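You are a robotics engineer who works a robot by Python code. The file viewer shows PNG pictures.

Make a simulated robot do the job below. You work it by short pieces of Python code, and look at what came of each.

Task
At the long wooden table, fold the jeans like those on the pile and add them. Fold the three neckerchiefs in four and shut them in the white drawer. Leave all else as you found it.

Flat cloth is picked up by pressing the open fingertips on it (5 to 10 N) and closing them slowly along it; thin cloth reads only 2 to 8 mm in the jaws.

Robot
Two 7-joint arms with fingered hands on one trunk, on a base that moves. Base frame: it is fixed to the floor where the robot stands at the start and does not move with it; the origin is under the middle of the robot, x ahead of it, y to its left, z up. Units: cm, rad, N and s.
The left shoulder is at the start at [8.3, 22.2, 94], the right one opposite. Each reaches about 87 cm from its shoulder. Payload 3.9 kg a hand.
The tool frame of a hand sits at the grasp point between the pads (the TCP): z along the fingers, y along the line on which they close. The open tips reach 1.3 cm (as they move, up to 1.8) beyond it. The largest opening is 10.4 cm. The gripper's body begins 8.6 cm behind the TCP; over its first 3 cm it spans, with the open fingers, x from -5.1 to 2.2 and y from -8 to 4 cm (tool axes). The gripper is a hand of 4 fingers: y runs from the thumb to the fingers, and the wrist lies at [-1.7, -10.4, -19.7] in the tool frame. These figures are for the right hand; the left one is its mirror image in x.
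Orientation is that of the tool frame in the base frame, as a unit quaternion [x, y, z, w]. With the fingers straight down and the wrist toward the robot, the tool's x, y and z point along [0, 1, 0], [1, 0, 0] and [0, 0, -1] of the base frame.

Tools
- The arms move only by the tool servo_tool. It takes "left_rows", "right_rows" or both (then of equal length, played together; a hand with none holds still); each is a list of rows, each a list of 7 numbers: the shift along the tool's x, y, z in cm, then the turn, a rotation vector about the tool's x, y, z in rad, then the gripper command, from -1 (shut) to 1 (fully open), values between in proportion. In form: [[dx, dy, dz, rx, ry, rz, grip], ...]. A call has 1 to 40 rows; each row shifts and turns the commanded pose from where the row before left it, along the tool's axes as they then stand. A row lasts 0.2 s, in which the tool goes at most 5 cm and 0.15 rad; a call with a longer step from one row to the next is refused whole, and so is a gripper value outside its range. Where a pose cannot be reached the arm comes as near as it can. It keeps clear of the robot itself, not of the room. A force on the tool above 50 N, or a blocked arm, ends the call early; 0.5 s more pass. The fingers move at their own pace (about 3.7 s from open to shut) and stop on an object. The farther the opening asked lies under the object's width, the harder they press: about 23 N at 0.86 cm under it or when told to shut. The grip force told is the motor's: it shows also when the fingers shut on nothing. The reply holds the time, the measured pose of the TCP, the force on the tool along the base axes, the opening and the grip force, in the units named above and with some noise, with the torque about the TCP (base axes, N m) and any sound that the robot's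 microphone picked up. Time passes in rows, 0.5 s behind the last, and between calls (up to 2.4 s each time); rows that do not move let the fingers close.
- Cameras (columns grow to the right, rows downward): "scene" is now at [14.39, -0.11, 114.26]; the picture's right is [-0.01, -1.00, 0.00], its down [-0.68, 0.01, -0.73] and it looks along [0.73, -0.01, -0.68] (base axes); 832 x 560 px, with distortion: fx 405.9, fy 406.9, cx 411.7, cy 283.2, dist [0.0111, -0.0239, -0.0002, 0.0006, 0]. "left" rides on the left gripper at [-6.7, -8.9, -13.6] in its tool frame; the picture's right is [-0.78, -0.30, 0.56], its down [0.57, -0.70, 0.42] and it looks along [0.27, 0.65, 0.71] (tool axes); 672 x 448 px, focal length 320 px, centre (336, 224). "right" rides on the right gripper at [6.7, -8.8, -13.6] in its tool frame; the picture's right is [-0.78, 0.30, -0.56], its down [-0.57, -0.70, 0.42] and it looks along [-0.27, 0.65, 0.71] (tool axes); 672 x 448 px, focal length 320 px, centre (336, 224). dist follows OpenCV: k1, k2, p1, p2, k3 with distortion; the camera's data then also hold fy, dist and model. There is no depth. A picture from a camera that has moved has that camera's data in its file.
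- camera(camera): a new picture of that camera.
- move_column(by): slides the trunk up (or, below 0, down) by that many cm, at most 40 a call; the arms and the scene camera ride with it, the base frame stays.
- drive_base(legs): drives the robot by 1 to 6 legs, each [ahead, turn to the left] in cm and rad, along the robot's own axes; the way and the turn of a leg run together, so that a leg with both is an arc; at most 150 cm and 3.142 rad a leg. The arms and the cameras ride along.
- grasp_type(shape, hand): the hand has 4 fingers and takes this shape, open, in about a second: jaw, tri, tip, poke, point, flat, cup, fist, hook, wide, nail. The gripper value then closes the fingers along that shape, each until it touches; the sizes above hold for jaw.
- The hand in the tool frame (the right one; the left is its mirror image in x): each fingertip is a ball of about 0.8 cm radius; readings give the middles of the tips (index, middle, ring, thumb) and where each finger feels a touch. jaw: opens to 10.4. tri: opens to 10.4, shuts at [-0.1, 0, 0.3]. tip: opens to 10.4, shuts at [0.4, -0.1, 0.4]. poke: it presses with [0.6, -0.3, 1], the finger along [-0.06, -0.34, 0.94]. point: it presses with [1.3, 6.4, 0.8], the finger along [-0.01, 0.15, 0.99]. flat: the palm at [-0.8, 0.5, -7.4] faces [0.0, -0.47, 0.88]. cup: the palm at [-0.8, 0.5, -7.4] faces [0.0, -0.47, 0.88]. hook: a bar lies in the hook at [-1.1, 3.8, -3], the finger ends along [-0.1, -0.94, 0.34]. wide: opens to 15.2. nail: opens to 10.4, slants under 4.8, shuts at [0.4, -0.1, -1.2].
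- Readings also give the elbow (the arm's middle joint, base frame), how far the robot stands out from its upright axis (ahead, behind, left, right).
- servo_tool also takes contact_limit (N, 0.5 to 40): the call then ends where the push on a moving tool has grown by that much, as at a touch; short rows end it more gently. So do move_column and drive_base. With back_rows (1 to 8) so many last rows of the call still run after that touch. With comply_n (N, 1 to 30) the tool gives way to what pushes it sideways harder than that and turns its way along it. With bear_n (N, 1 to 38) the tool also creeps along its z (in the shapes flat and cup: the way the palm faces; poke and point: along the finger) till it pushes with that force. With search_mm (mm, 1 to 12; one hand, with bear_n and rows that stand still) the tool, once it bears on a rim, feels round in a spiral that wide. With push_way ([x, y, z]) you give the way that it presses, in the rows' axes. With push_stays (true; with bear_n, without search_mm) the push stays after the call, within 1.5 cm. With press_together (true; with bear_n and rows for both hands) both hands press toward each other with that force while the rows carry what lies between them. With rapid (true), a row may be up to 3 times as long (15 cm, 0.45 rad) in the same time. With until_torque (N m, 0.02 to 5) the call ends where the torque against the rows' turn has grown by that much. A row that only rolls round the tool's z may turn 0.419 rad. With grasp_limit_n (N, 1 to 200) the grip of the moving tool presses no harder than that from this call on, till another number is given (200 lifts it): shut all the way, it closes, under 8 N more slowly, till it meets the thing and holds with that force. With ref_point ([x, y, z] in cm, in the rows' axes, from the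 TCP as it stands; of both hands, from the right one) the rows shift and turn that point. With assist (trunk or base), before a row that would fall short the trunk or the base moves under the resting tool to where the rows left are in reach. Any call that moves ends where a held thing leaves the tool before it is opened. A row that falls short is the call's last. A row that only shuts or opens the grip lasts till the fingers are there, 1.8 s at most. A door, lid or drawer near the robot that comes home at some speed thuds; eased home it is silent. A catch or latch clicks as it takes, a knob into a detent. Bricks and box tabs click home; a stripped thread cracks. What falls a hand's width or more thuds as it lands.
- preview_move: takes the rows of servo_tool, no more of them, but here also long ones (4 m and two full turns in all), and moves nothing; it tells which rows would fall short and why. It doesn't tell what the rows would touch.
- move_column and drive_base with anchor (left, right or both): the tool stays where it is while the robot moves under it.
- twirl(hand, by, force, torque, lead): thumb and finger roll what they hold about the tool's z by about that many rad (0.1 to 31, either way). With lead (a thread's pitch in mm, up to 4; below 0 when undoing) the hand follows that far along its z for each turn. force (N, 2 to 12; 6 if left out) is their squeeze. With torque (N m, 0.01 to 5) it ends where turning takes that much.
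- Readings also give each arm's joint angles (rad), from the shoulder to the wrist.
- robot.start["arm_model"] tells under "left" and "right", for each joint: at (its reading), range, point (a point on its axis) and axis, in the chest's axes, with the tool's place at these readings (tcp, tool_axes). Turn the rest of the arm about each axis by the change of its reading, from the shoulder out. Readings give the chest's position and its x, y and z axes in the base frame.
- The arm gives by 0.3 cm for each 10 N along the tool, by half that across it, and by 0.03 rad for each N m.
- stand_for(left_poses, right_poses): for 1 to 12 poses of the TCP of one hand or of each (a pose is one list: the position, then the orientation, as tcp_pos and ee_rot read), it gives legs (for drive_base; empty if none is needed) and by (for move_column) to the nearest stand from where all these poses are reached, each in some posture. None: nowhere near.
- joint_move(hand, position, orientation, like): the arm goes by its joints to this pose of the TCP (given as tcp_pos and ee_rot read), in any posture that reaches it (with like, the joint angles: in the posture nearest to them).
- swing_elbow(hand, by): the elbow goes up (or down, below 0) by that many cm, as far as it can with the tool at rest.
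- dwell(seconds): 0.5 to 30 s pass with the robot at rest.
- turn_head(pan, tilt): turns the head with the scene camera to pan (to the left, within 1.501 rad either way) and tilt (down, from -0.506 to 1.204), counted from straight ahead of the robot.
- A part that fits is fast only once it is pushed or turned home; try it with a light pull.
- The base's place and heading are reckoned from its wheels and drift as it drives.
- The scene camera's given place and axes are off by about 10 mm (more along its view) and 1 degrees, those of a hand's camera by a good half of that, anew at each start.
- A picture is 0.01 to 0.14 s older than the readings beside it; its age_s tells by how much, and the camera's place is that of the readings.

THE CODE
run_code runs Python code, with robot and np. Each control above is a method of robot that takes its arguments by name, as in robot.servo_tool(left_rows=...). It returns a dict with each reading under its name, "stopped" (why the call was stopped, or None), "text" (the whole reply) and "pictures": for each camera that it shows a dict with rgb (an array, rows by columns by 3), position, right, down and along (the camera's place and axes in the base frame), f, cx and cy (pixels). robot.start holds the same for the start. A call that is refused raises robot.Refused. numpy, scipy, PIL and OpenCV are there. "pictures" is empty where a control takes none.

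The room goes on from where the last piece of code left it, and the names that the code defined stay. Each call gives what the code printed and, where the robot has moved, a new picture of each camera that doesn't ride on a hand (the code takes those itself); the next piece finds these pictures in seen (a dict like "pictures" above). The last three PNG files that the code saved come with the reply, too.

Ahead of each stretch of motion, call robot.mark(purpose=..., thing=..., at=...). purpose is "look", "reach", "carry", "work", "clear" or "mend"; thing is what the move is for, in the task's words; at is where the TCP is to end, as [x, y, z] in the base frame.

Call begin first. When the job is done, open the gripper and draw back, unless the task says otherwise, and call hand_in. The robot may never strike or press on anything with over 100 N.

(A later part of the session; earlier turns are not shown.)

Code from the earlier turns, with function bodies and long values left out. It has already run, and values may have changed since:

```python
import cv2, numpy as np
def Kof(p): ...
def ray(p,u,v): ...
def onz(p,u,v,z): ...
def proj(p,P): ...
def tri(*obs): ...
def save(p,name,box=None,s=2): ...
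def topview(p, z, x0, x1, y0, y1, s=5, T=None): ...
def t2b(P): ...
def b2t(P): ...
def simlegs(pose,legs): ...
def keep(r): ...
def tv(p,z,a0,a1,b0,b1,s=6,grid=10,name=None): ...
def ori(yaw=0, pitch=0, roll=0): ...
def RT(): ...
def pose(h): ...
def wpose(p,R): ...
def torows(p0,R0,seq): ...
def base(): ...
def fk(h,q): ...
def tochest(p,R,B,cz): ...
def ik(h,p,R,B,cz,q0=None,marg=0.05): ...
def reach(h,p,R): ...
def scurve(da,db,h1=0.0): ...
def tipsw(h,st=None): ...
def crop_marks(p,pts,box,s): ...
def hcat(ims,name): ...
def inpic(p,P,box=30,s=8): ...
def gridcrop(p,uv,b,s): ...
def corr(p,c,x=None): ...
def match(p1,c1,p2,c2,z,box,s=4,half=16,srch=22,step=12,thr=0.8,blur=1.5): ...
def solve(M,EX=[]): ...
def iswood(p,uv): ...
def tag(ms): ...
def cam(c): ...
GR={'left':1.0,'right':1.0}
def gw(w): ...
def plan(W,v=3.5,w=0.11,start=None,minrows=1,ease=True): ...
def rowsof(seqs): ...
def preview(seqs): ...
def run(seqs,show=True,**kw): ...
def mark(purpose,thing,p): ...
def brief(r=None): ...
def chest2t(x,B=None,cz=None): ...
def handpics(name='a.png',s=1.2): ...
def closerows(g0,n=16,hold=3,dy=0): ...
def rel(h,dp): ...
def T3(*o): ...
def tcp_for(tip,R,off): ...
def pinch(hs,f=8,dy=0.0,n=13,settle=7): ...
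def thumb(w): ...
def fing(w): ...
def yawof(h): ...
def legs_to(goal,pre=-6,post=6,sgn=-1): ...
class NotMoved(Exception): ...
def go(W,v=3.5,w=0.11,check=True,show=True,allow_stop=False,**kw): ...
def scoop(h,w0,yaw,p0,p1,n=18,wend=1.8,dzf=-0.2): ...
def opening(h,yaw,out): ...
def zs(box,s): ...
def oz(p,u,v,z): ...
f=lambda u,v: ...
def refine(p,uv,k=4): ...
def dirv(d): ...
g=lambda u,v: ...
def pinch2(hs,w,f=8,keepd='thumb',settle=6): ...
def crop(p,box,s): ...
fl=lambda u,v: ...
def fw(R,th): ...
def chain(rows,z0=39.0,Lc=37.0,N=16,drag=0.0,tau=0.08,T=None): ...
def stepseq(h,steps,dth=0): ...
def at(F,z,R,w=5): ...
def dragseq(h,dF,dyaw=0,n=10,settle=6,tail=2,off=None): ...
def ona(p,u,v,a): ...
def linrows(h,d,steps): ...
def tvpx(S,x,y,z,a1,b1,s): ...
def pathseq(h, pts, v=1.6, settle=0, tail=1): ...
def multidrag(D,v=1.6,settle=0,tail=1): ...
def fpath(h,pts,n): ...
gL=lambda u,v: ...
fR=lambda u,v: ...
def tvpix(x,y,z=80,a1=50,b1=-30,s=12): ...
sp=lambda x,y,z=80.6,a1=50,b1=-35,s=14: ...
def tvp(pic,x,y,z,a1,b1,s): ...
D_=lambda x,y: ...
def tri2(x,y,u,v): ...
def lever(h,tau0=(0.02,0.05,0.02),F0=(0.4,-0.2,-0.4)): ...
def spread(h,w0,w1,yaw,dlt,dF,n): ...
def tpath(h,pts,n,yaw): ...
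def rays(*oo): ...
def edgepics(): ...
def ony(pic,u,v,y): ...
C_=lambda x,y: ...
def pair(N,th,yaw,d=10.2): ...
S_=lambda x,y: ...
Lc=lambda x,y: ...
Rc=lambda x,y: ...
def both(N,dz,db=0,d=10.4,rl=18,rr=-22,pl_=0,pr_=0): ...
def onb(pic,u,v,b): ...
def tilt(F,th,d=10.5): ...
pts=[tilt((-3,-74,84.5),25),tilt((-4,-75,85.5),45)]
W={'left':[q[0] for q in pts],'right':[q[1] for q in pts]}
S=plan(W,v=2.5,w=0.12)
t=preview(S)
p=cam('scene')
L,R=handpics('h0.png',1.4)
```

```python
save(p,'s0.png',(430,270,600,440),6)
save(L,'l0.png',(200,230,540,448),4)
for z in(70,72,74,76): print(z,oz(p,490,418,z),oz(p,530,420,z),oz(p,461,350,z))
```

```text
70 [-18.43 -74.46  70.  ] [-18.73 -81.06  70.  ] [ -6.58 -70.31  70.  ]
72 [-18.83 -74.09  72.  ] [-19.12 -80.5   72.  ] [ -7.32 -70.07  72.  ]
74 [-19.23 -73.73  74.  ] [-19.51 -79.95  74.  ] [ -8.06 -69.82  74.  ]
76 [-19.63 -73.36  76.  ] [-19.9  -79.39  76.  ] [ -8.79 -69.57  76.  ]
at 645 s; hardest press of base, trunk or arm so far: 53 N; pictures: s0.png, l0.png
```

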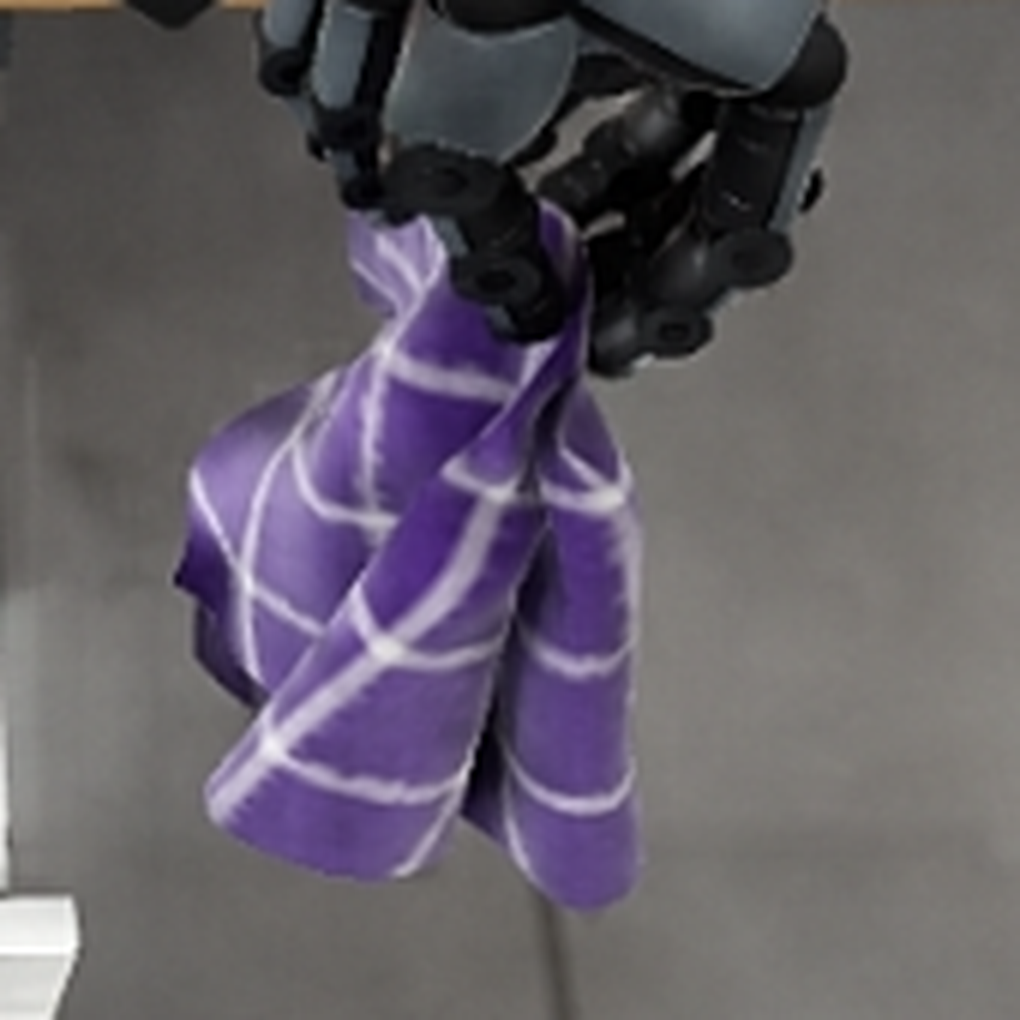

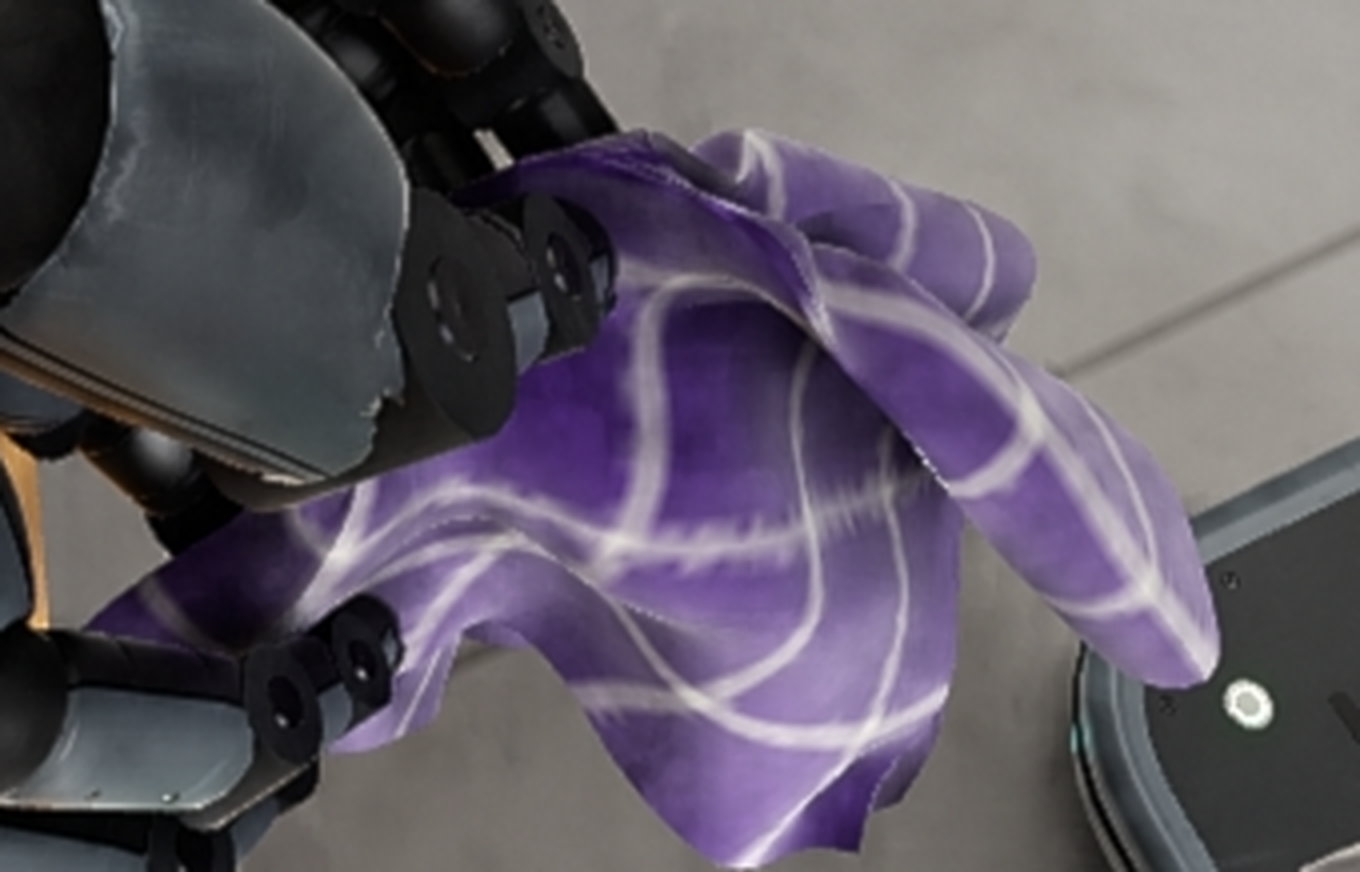

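```python
w1=tilt((-3.2,-68,82.3),36); w2=tilt((-2.6,-61,80.6),27)
W={'left':[w1[0],w2[0]],'right':[w1[1],w2[1]]}
s=plan(W,1.4,0.06); print(len(s['left'])); print(preview(s))
w3=tilt((-2.0,-53,78.6),15); w4=both((-12.3,-48,76.3),1.5,0.5); w5=both((-12.3,-44,73.8),1.0,0.8)
Wf={'left':[w[0] for w in(w1,w2,w3,w4,w5)],'right':[w[1] for w in(w1,w2,w3,w4,w5)]}
print(preview(plan(Wf,1.4,0.06)))
for w in (w1,w2,w3,w4,w5):
    for h,(P_,R_) in zip(('left','right'),w):
        sx=1 if h=='right' else -1
        print(h,P_.round(1),'wrist',(P_+R_.apply([-1.7*sx,-10.4,-19.7])).round(1),'cam',(P_+R_.apply([6.7*sx,-8.8,-13.6])).round(1),'ring',(P_+R_.apply([-3*sx,0.8,0.8])).round(1),'knuckle',(P_+R_.apply([-5.1*sx,4,-8.6])).round(1))
```

```text
13
every row is in reach
every row is in reach
left [-11.7 -68.   88.5] wrist [ -6.6 -57.6 107.6] cam [-15.9 -59.2 103. ] ring [ -8.9 -68.8  87.2] knuckle [ -5.2 -72.   96.1]
right [ -3.2 -68.   82.3] wrist [  0.5 -78.4 101.7] cam [ -8.4 -76.8  96.5] ring [ -0.3 -67.2  81.2] knuckle [  2.8 -64.   90.3]
left [-12.  -61.   85.4] wrist [ -9.9 -50.6 105. ] cam [-18.4 -52.2  99.1] ring [ -9.  -61.8  84.5] knuckle [ -6.7 -65.   93.9]
right [ -2.6 -61.   80.6] wrist [ -1.9 -71.4 100.4] cam [-10.  -69.8  93.8] ring [  0.4 -60.2  80. ] knuckle [  2.  -57.   89.5]
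left [-12.1 -53.   81.3] wrist [-14.2 -42.6 101. ] cam [-21.3 -44.2  93.4] ring [ -9.  -53.8  81.1] knuckle [ -8.8 -57.   90.7]
right [ -2.  -53.   78.6] wrist [ -5.5 -63.4  98.1] cam [-12.  -61.8  90. ] ring [  1.1 -52.2  78.6] knuckle [  0.7 -49.   88.2]
left [-12.3 -48.   76.3] wrist [-16.8 -37.6  95.6] cam [-22.9 -39.2  87.2] ring [ -9.2 -48.8  76.5] knuckle [-10.1 -52.   86.1]
right [ -2.  -47.5  74.8] wrist [ -7.8 -57.9  93.7] cam [-13.3 -56.3  84.9] ring [  1.1 -46.7  75.2] knuckle [ -0.5 -43.5  84.7]
left [-12.3 -44.   73.8] wrist [-16.8 -33.6  93.1] cam [-22.9 -35.2  84.7] ring [ -9.2 -44.8  74. ] knuckle [-10.1 -48.   83.6]
right [ -2.  -43.2  72.8] wrist [ -7.8 -53.6  91.7] cam [-13.3 -52.   82.9] ring [  1.1 -42.4  73.2] knuckle [ -0.5 -39.2  82.7]
at 645 s; hardest press of base, trunk or arm so far: 53 N; pictures: scene
```

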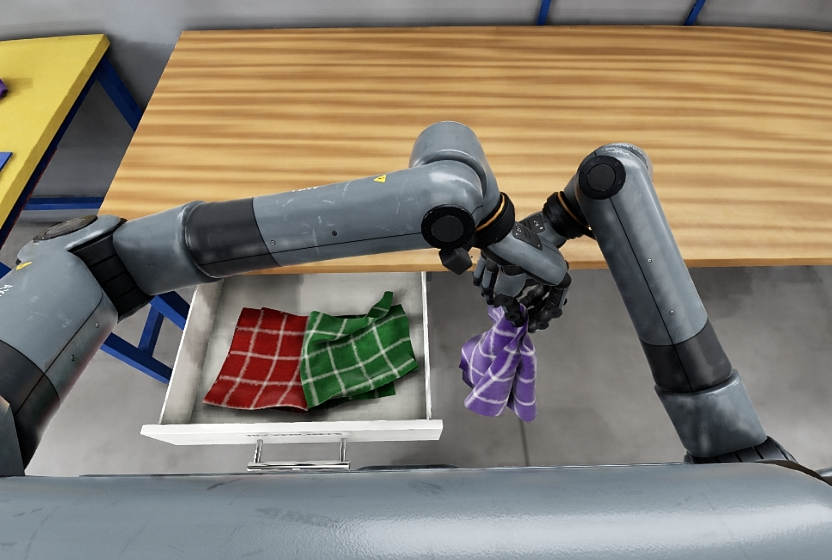

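```python
mark('carry','purple neckerchief',w2[1][0])
r=go(W,1.4,0.06)
p=cam('scene'); save(p,'s0.png',(300,230,600,450),4)
L,R=handpics('h0.png',1.4)
```

```text
t 648.0 stopped None base [-44.06 -60.48   0.03] cz 121.04
  left [-11.9  -60.97  85.31] F [-0.4 -0.5  0. ] w 0.82 gf 23.3 elb [-22. -17. 107.] q [ 0.62  0.95 -1.21  2.39  0.98 -0.94 -0.13]
  right [ -2.67 -60.99  80.54] F [ 0.5 -0.2 -0.4] w 0.65 gf 23.7 elb [-31. -91.  94.] q [ 0.11  0.35 -0.6   2.05  0.78 -1.41 -0.76]
  > left joints allow a turn about the tool's z of: [1.396, -1.92]
  > right joints allow a turn about the tool's z of: [1.047, -2.094]
  > hardest press of base, trunk or arm so far: 53 N
  > stops so far: 2
at 649 s; hardest press of base, trunk or arm so far: 53 N; pictures: scene, s0.png, h0.png
```

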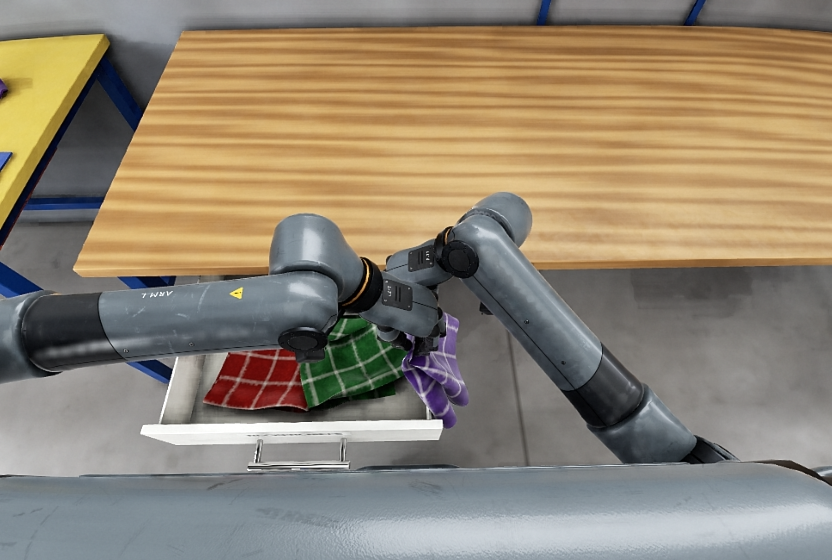

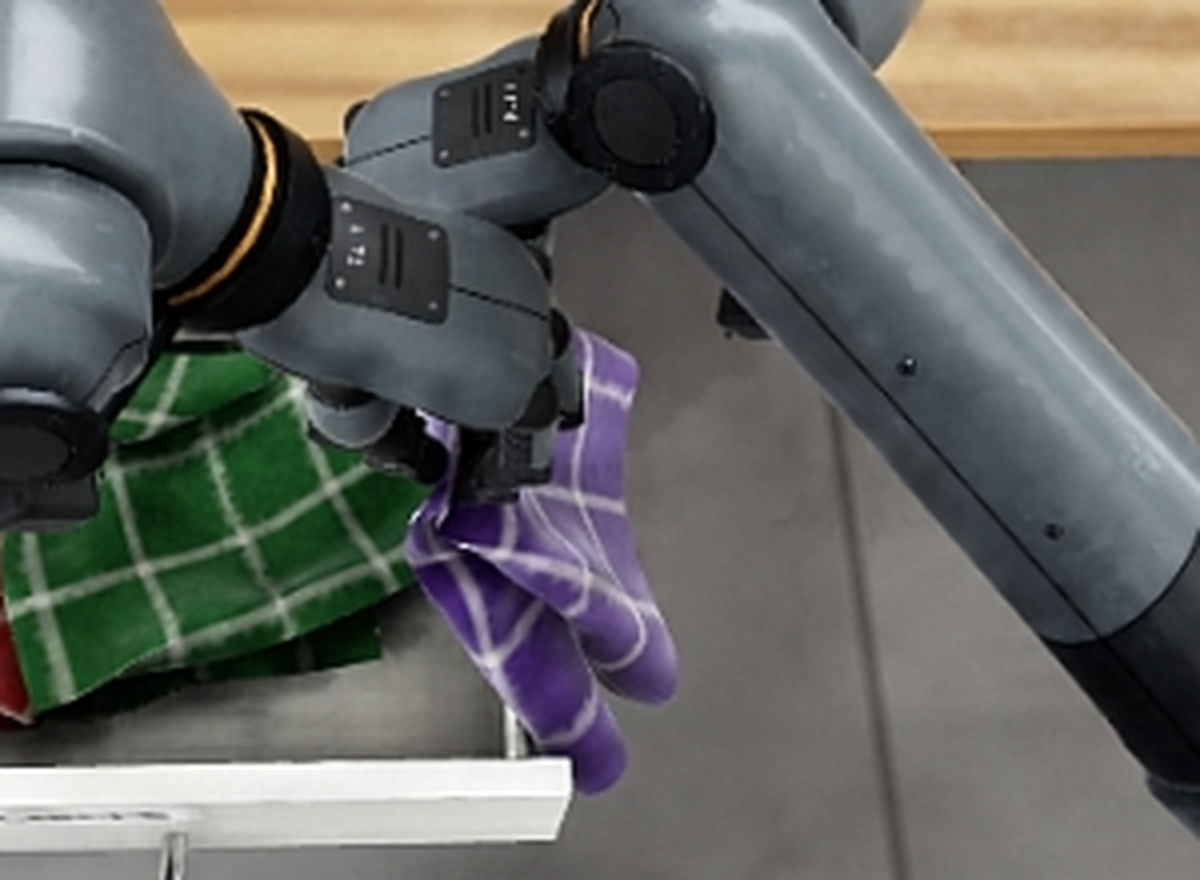

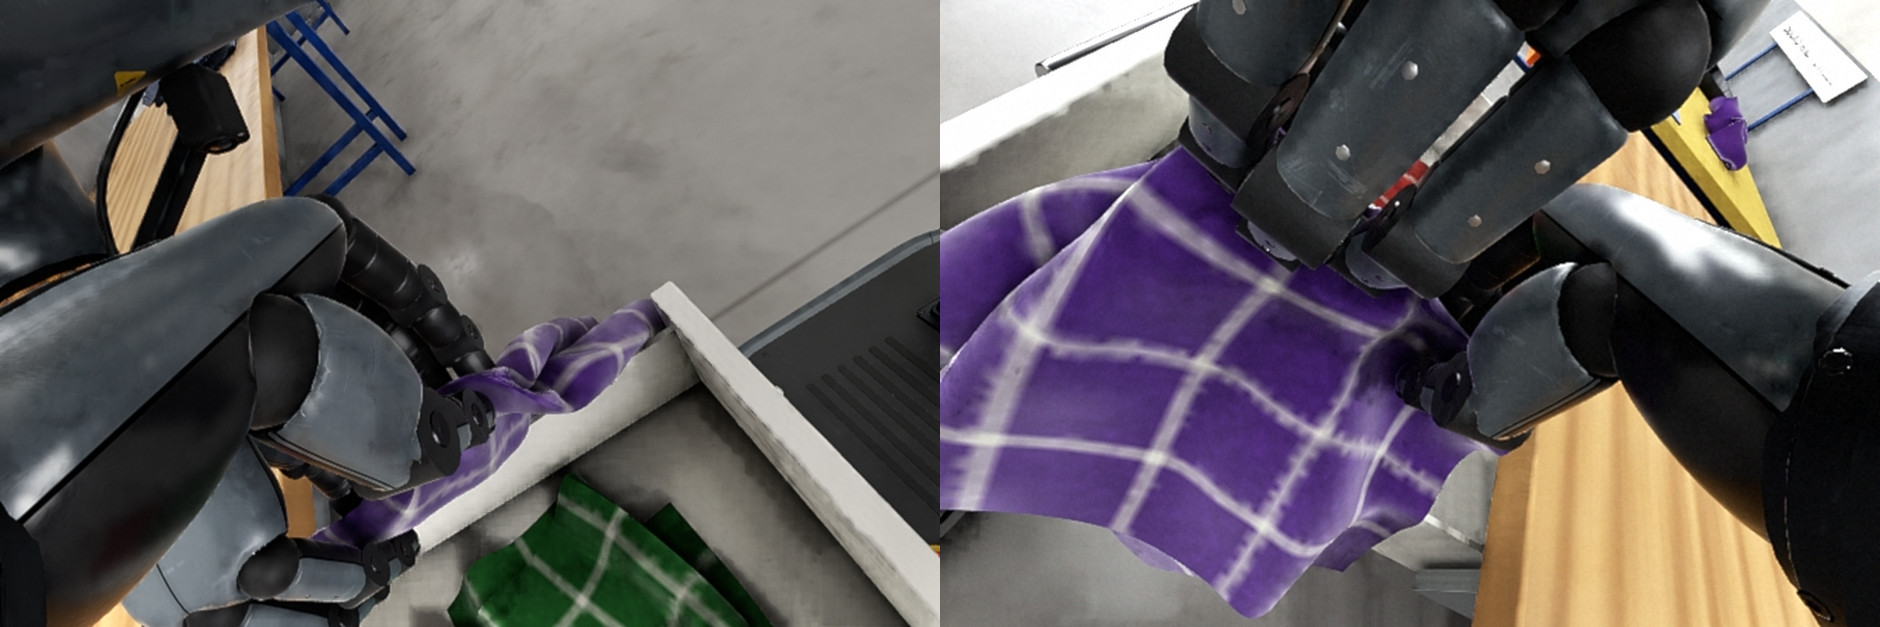

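```python
w2b=tilt((-1.8,-57,79.8),19); w3=tilt((-1.6,-53,78.4),12)
mark('carry','purple neckerchief',w3[1][0])
r=go({'left':[w2b[0],w3[0]],'right':[w2b[1],w3[1]]},1.2,0.05)
p=cam('scene'); save(p,'s0.png',(260,230,560,450),4)
L,R=handpics('h0.png',1.4)
```

```text
t 651.0 stopped None base [-44.06 -60.48   0.03] cz 121.04
  left [-11.84 -53.01  80.6 ] F [-0.3 -0.3  0.3] w 0.82 gf 23.0 elb [-30. -12. 110.] q [ 0.33  1.21 -1.24  2.45  0.56 -0.66 -0.26]
  right [ -1.65 -52.96  78.43] F [ 0.7 -0.5 -0.4] w 0.65 gf 23.1 elb [-31. -87.  93.] q [ 0.11  0.24 -0.84  1.94  0.4  -1.13 -0.73]
  > left joints allow a turn about the tool's z of: [1.396, -1.745]
  > right joints allow a turn about the tool's z of: [0.698, -2.094]
  > hardest press of base, trunk or arm so far: 53 N
  > stops so far: 2
at 651 s; hardest press of base, trunk or arm so far: 53 N; pictures: scene, s0.png, h0.png
```

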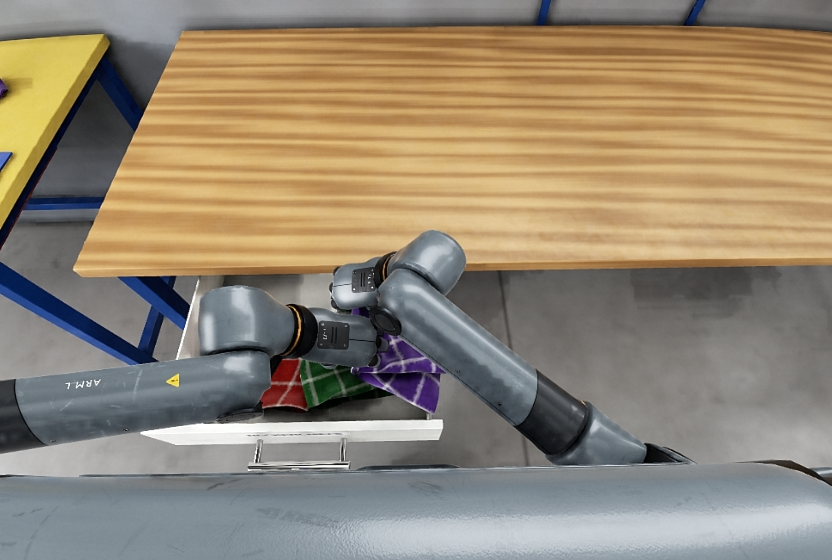

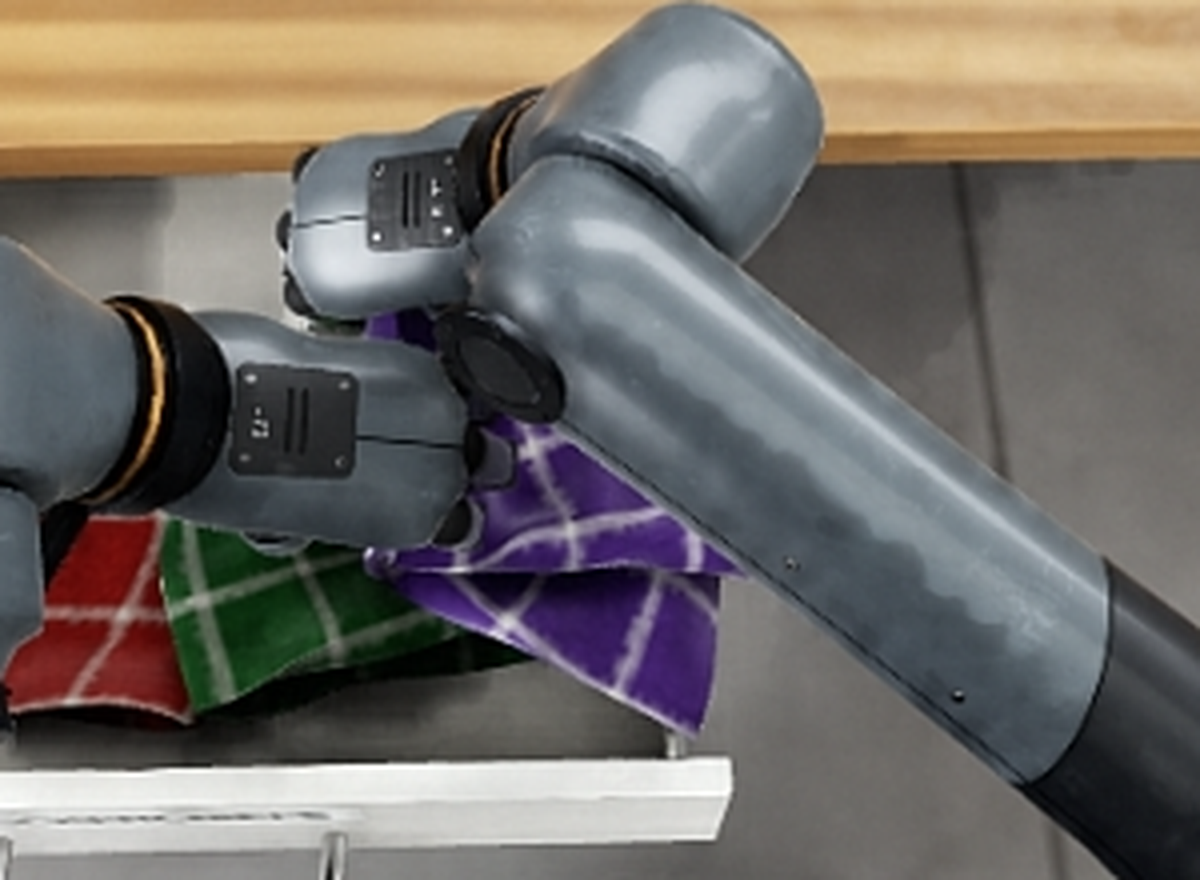

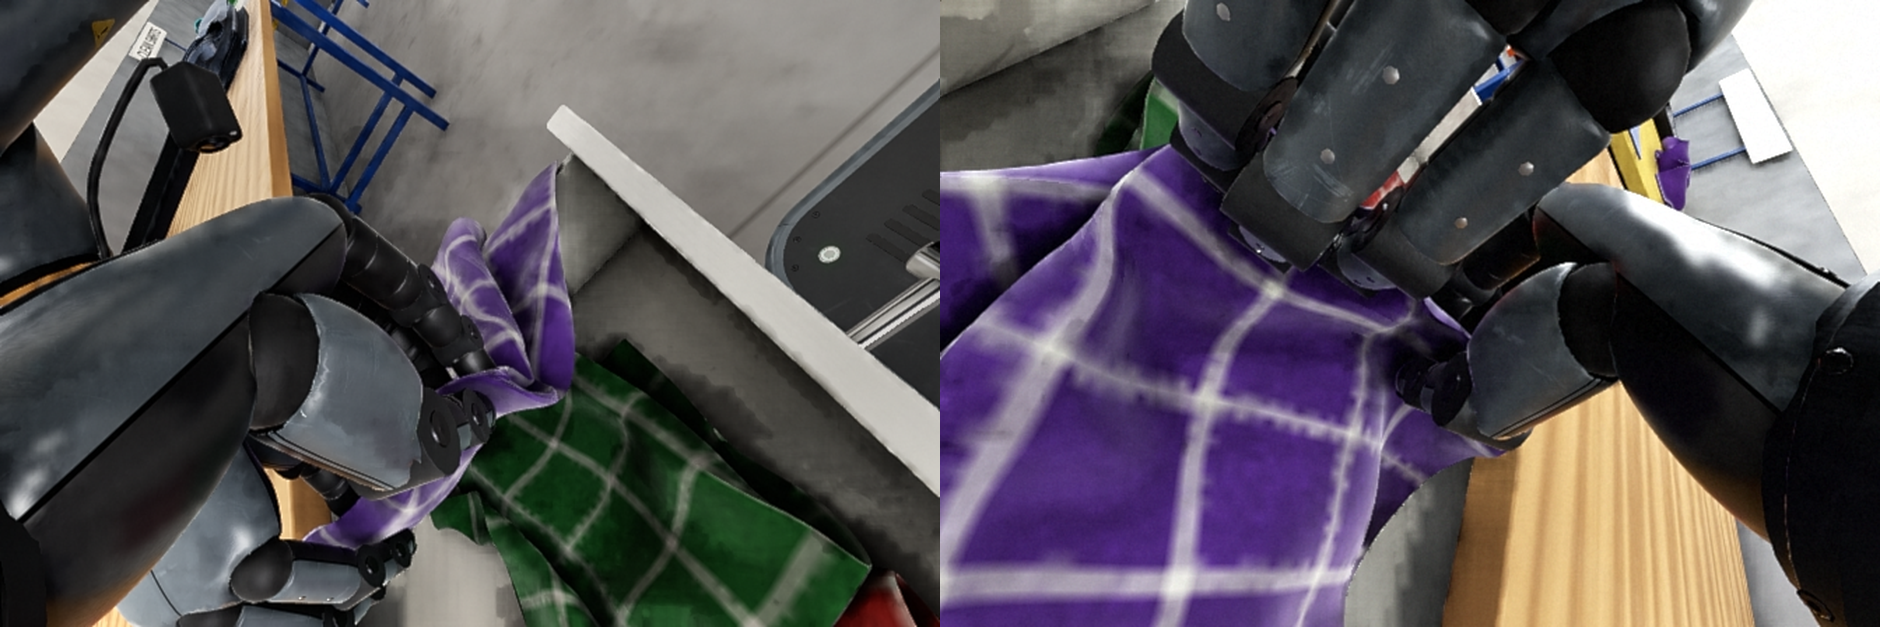

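```python
ims=[tv(q,77,-26,10,-74,-42,16,5) for q in(p,L,R)]
hcat(ims,'t0.png')
save(R,'r0.png',(0,80,450,448),3)
```

```text
at 651 s; hardest press of base, trunk or arm so far: 53 N; pictures: t0.png, r0.png
```

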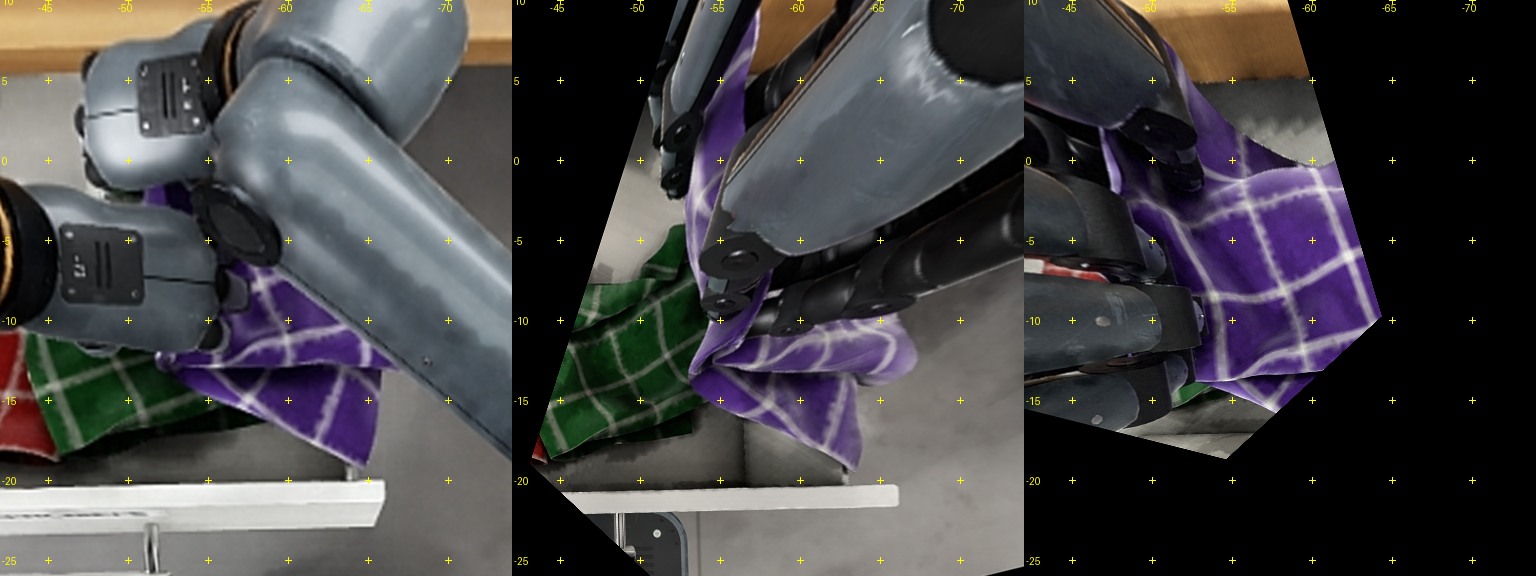

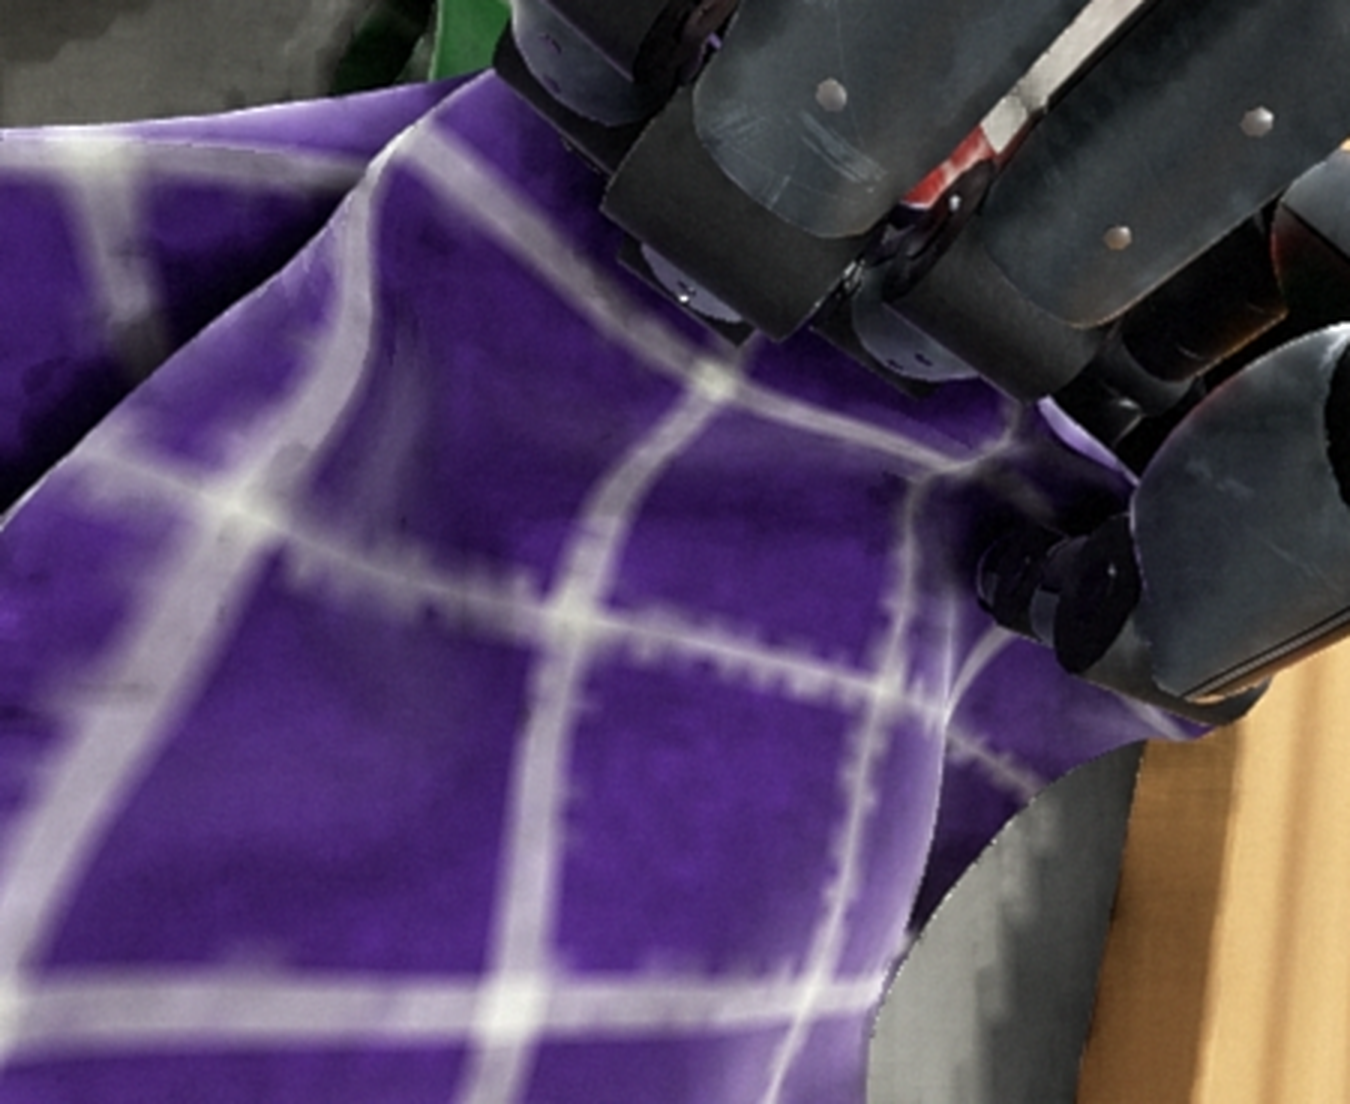

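```python
w4=both((-11.0,-48.3,78.2),0.8,-2.4,d=10.5)
print(w4[0][0],w4[1][0])
mark('carry','purple neckerchief',w4[1][0])
r=go({'left':[w4[0]],'right':[w4[1]]},0.9,0.05)
p=cam('scene'); save(p,'s0.png',(260,230,560,450),4)
L,R=handpics('h0.png',1.4)
ims=[tv(q,77,-26,10,-74,-42,16,5) for q in(p,L,R)]
hcat(ims,'t0.png')
```

```text
[-11.  -48.3  78.2] [ -0.81 -50.7   77.4 ]
t 653.2 stopped None base [-44.06 -60.48   0.03] cz 121.04
  left [-10.95 -48.29  78.23] F [-0.6 -0.3 -0.1] w 0.82 gf 23.2 elb [-33. -11. 112.] q [ 0.26  1.32 -1.23  2.39  0.52 -0.47 -0.34]
  right [ -0.79 -50.67  77.41] F [ 0.5 -0.2 -0.8] w 0.65 gf 23.7 elb [-30. -87.  93.] q [ 0.16  0.24 -0.92  1.87  0.33 -1.03 -0.67]
  > left joints allow a turn about the tool's z of: [1.745, -1.396]
  > right joints allow a turn about the tool's z of: [0.698, -2.269]
  > hardest press of base, trunk or arm so far: 53 N
  > stops so far: 2
at 653 s; hardest press of base, trunk or arm so far: 53 N; pictures: scene, s0.png, h0.png, t0.png
```

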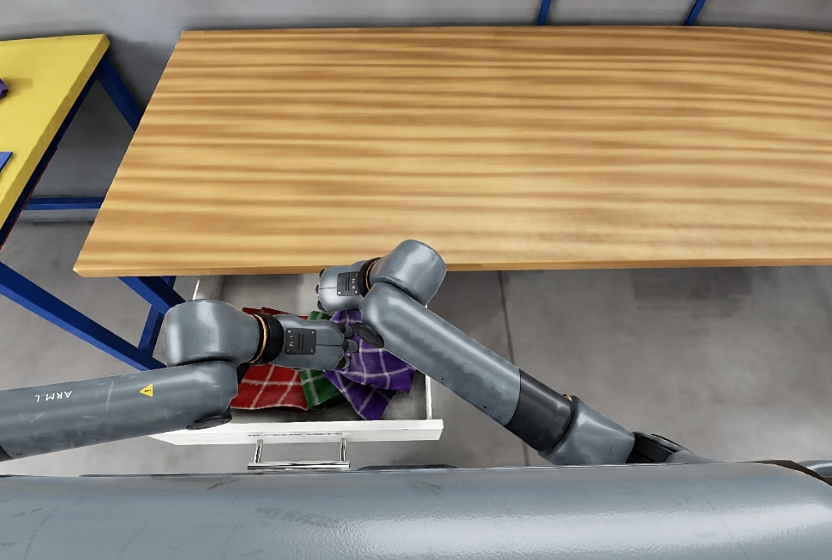

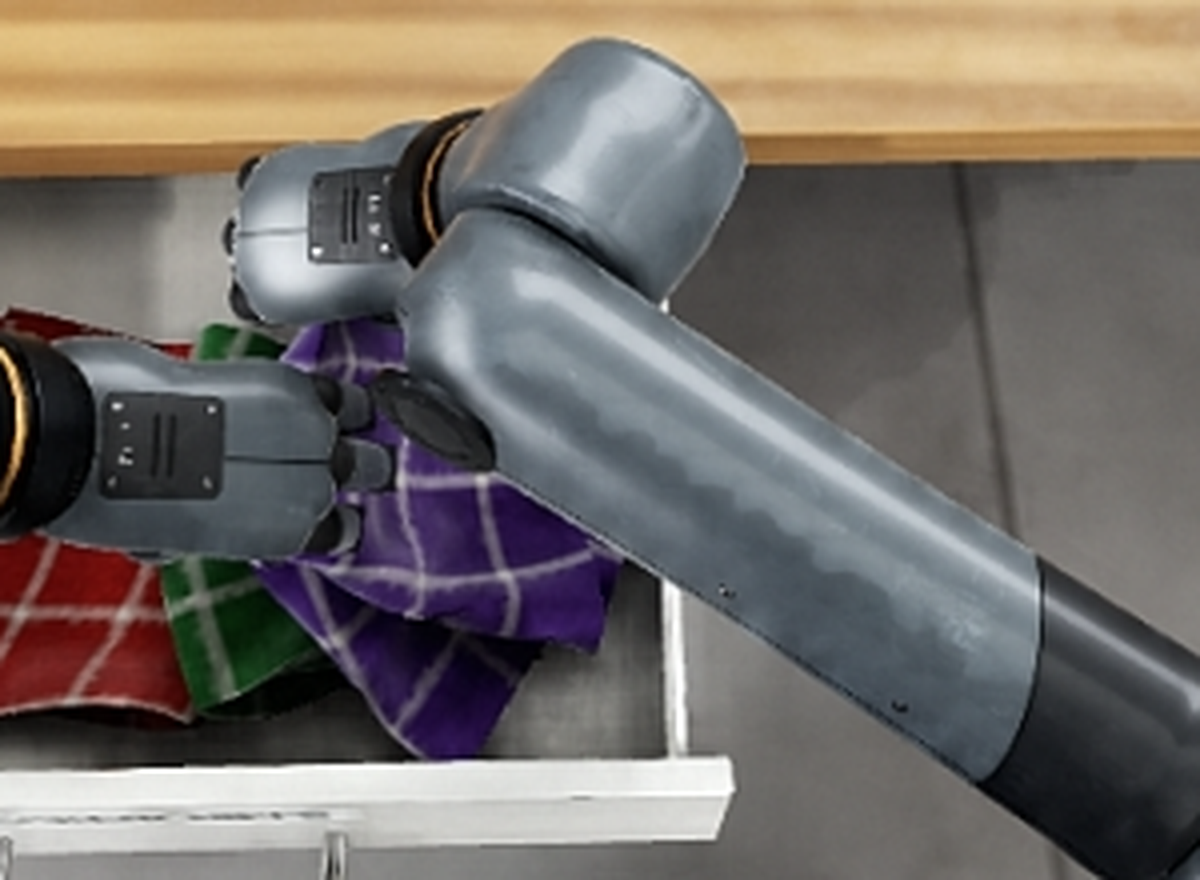

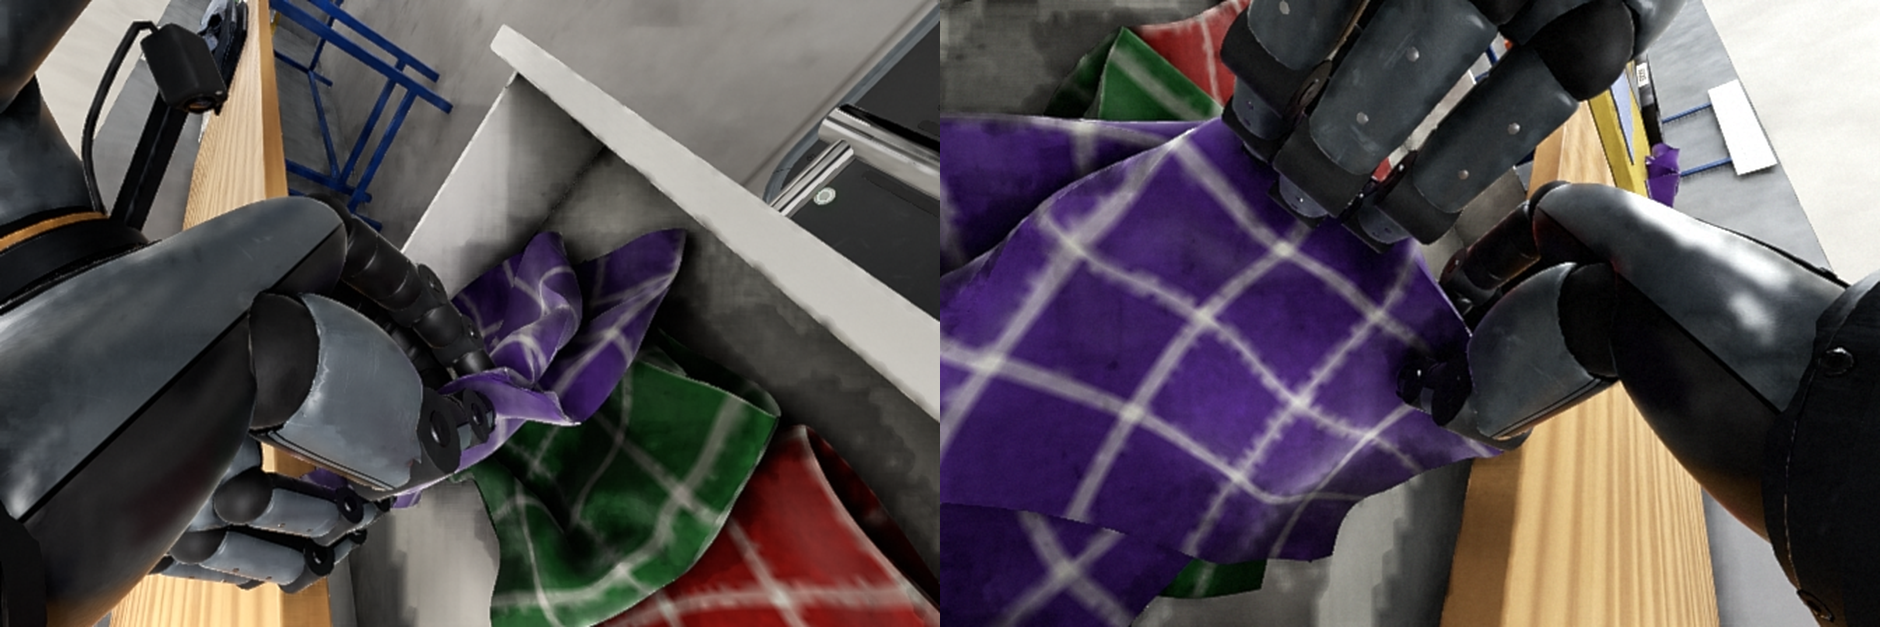

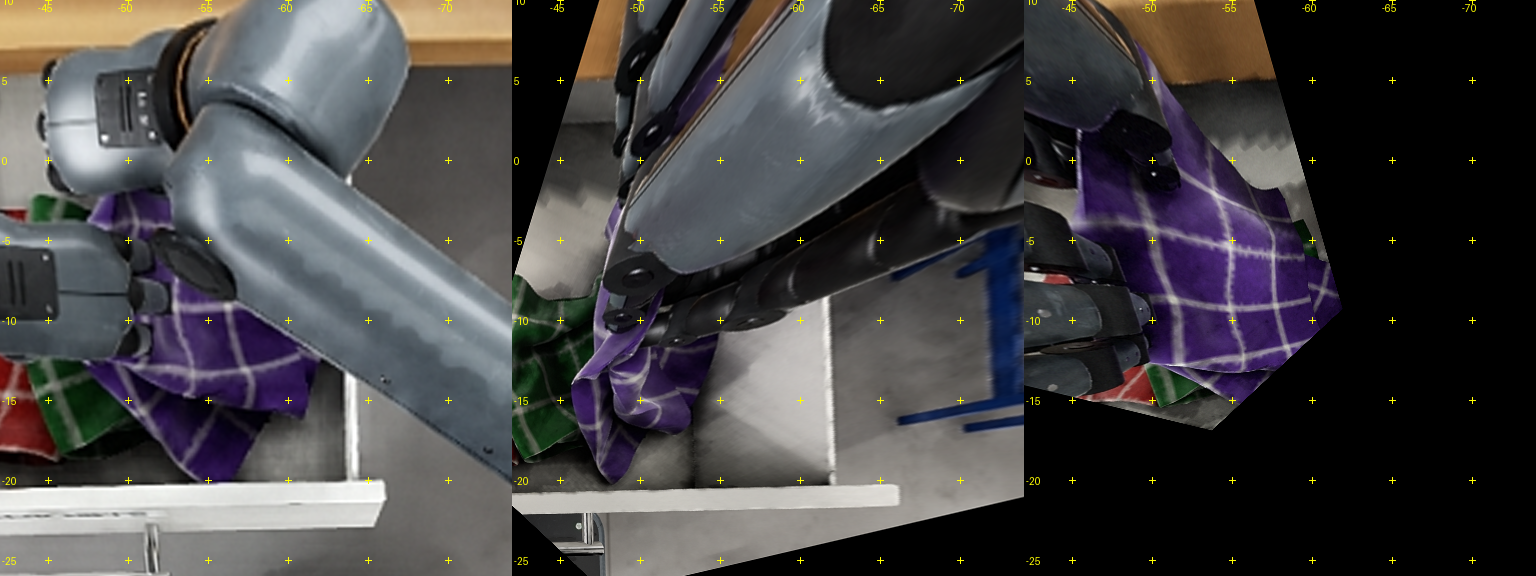

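```python
ims=[tv(q,70,-24,12,-68,-36,16,5) for q in(p,L,R)]
hcat(ims,'t0.png')
save(R,'r0.png',(0,80,450,448),3)
print('lower tube end',T3((p,260+455/4,230+757/4),gL(680,230)))
print('top tube end',T3((p,260+598/4,230+650/4),gL(550,233)))
for q in[(1333,560),(1225,563),(1120,530),(1350,505),(1135,620),(1262,590)]: print(q,oz(*fR(*q),70).round(1),oz(*fR(*q),68.5).round(1))
```

```text
lower tube end (array([-18.89, -54.85,  68.05]), [0.55, 0.55])
top tube end (array([-14.03, -61.01,  69.  ]), [0.02, 0.02])
(1333, 560) [  5.4 -56.1  70. ] [  6.9 -55.8  68.5]
(1225, 563) [ -0.3 -58.4  70. ] [  0.8 -58.2  68.5]
(1120, 530) [ -4.7 -59.1  70. ] [ -4.  -58.9  68.5]
(1350, 505) [  5.1 -53.5  70. ] [  6.5 -52.9  68.5]
(1135, 620) [ -2.4 -61.1  70. ] [ -1.6 -61.1  68.5]
(1262, 590) [  2.1 -58.6  70. ] [  3.3 -58.5  68.5]
at 653 s; hardest press of base, trunk or arm so far: 53 N; pictures: t0.png, r0.png
```

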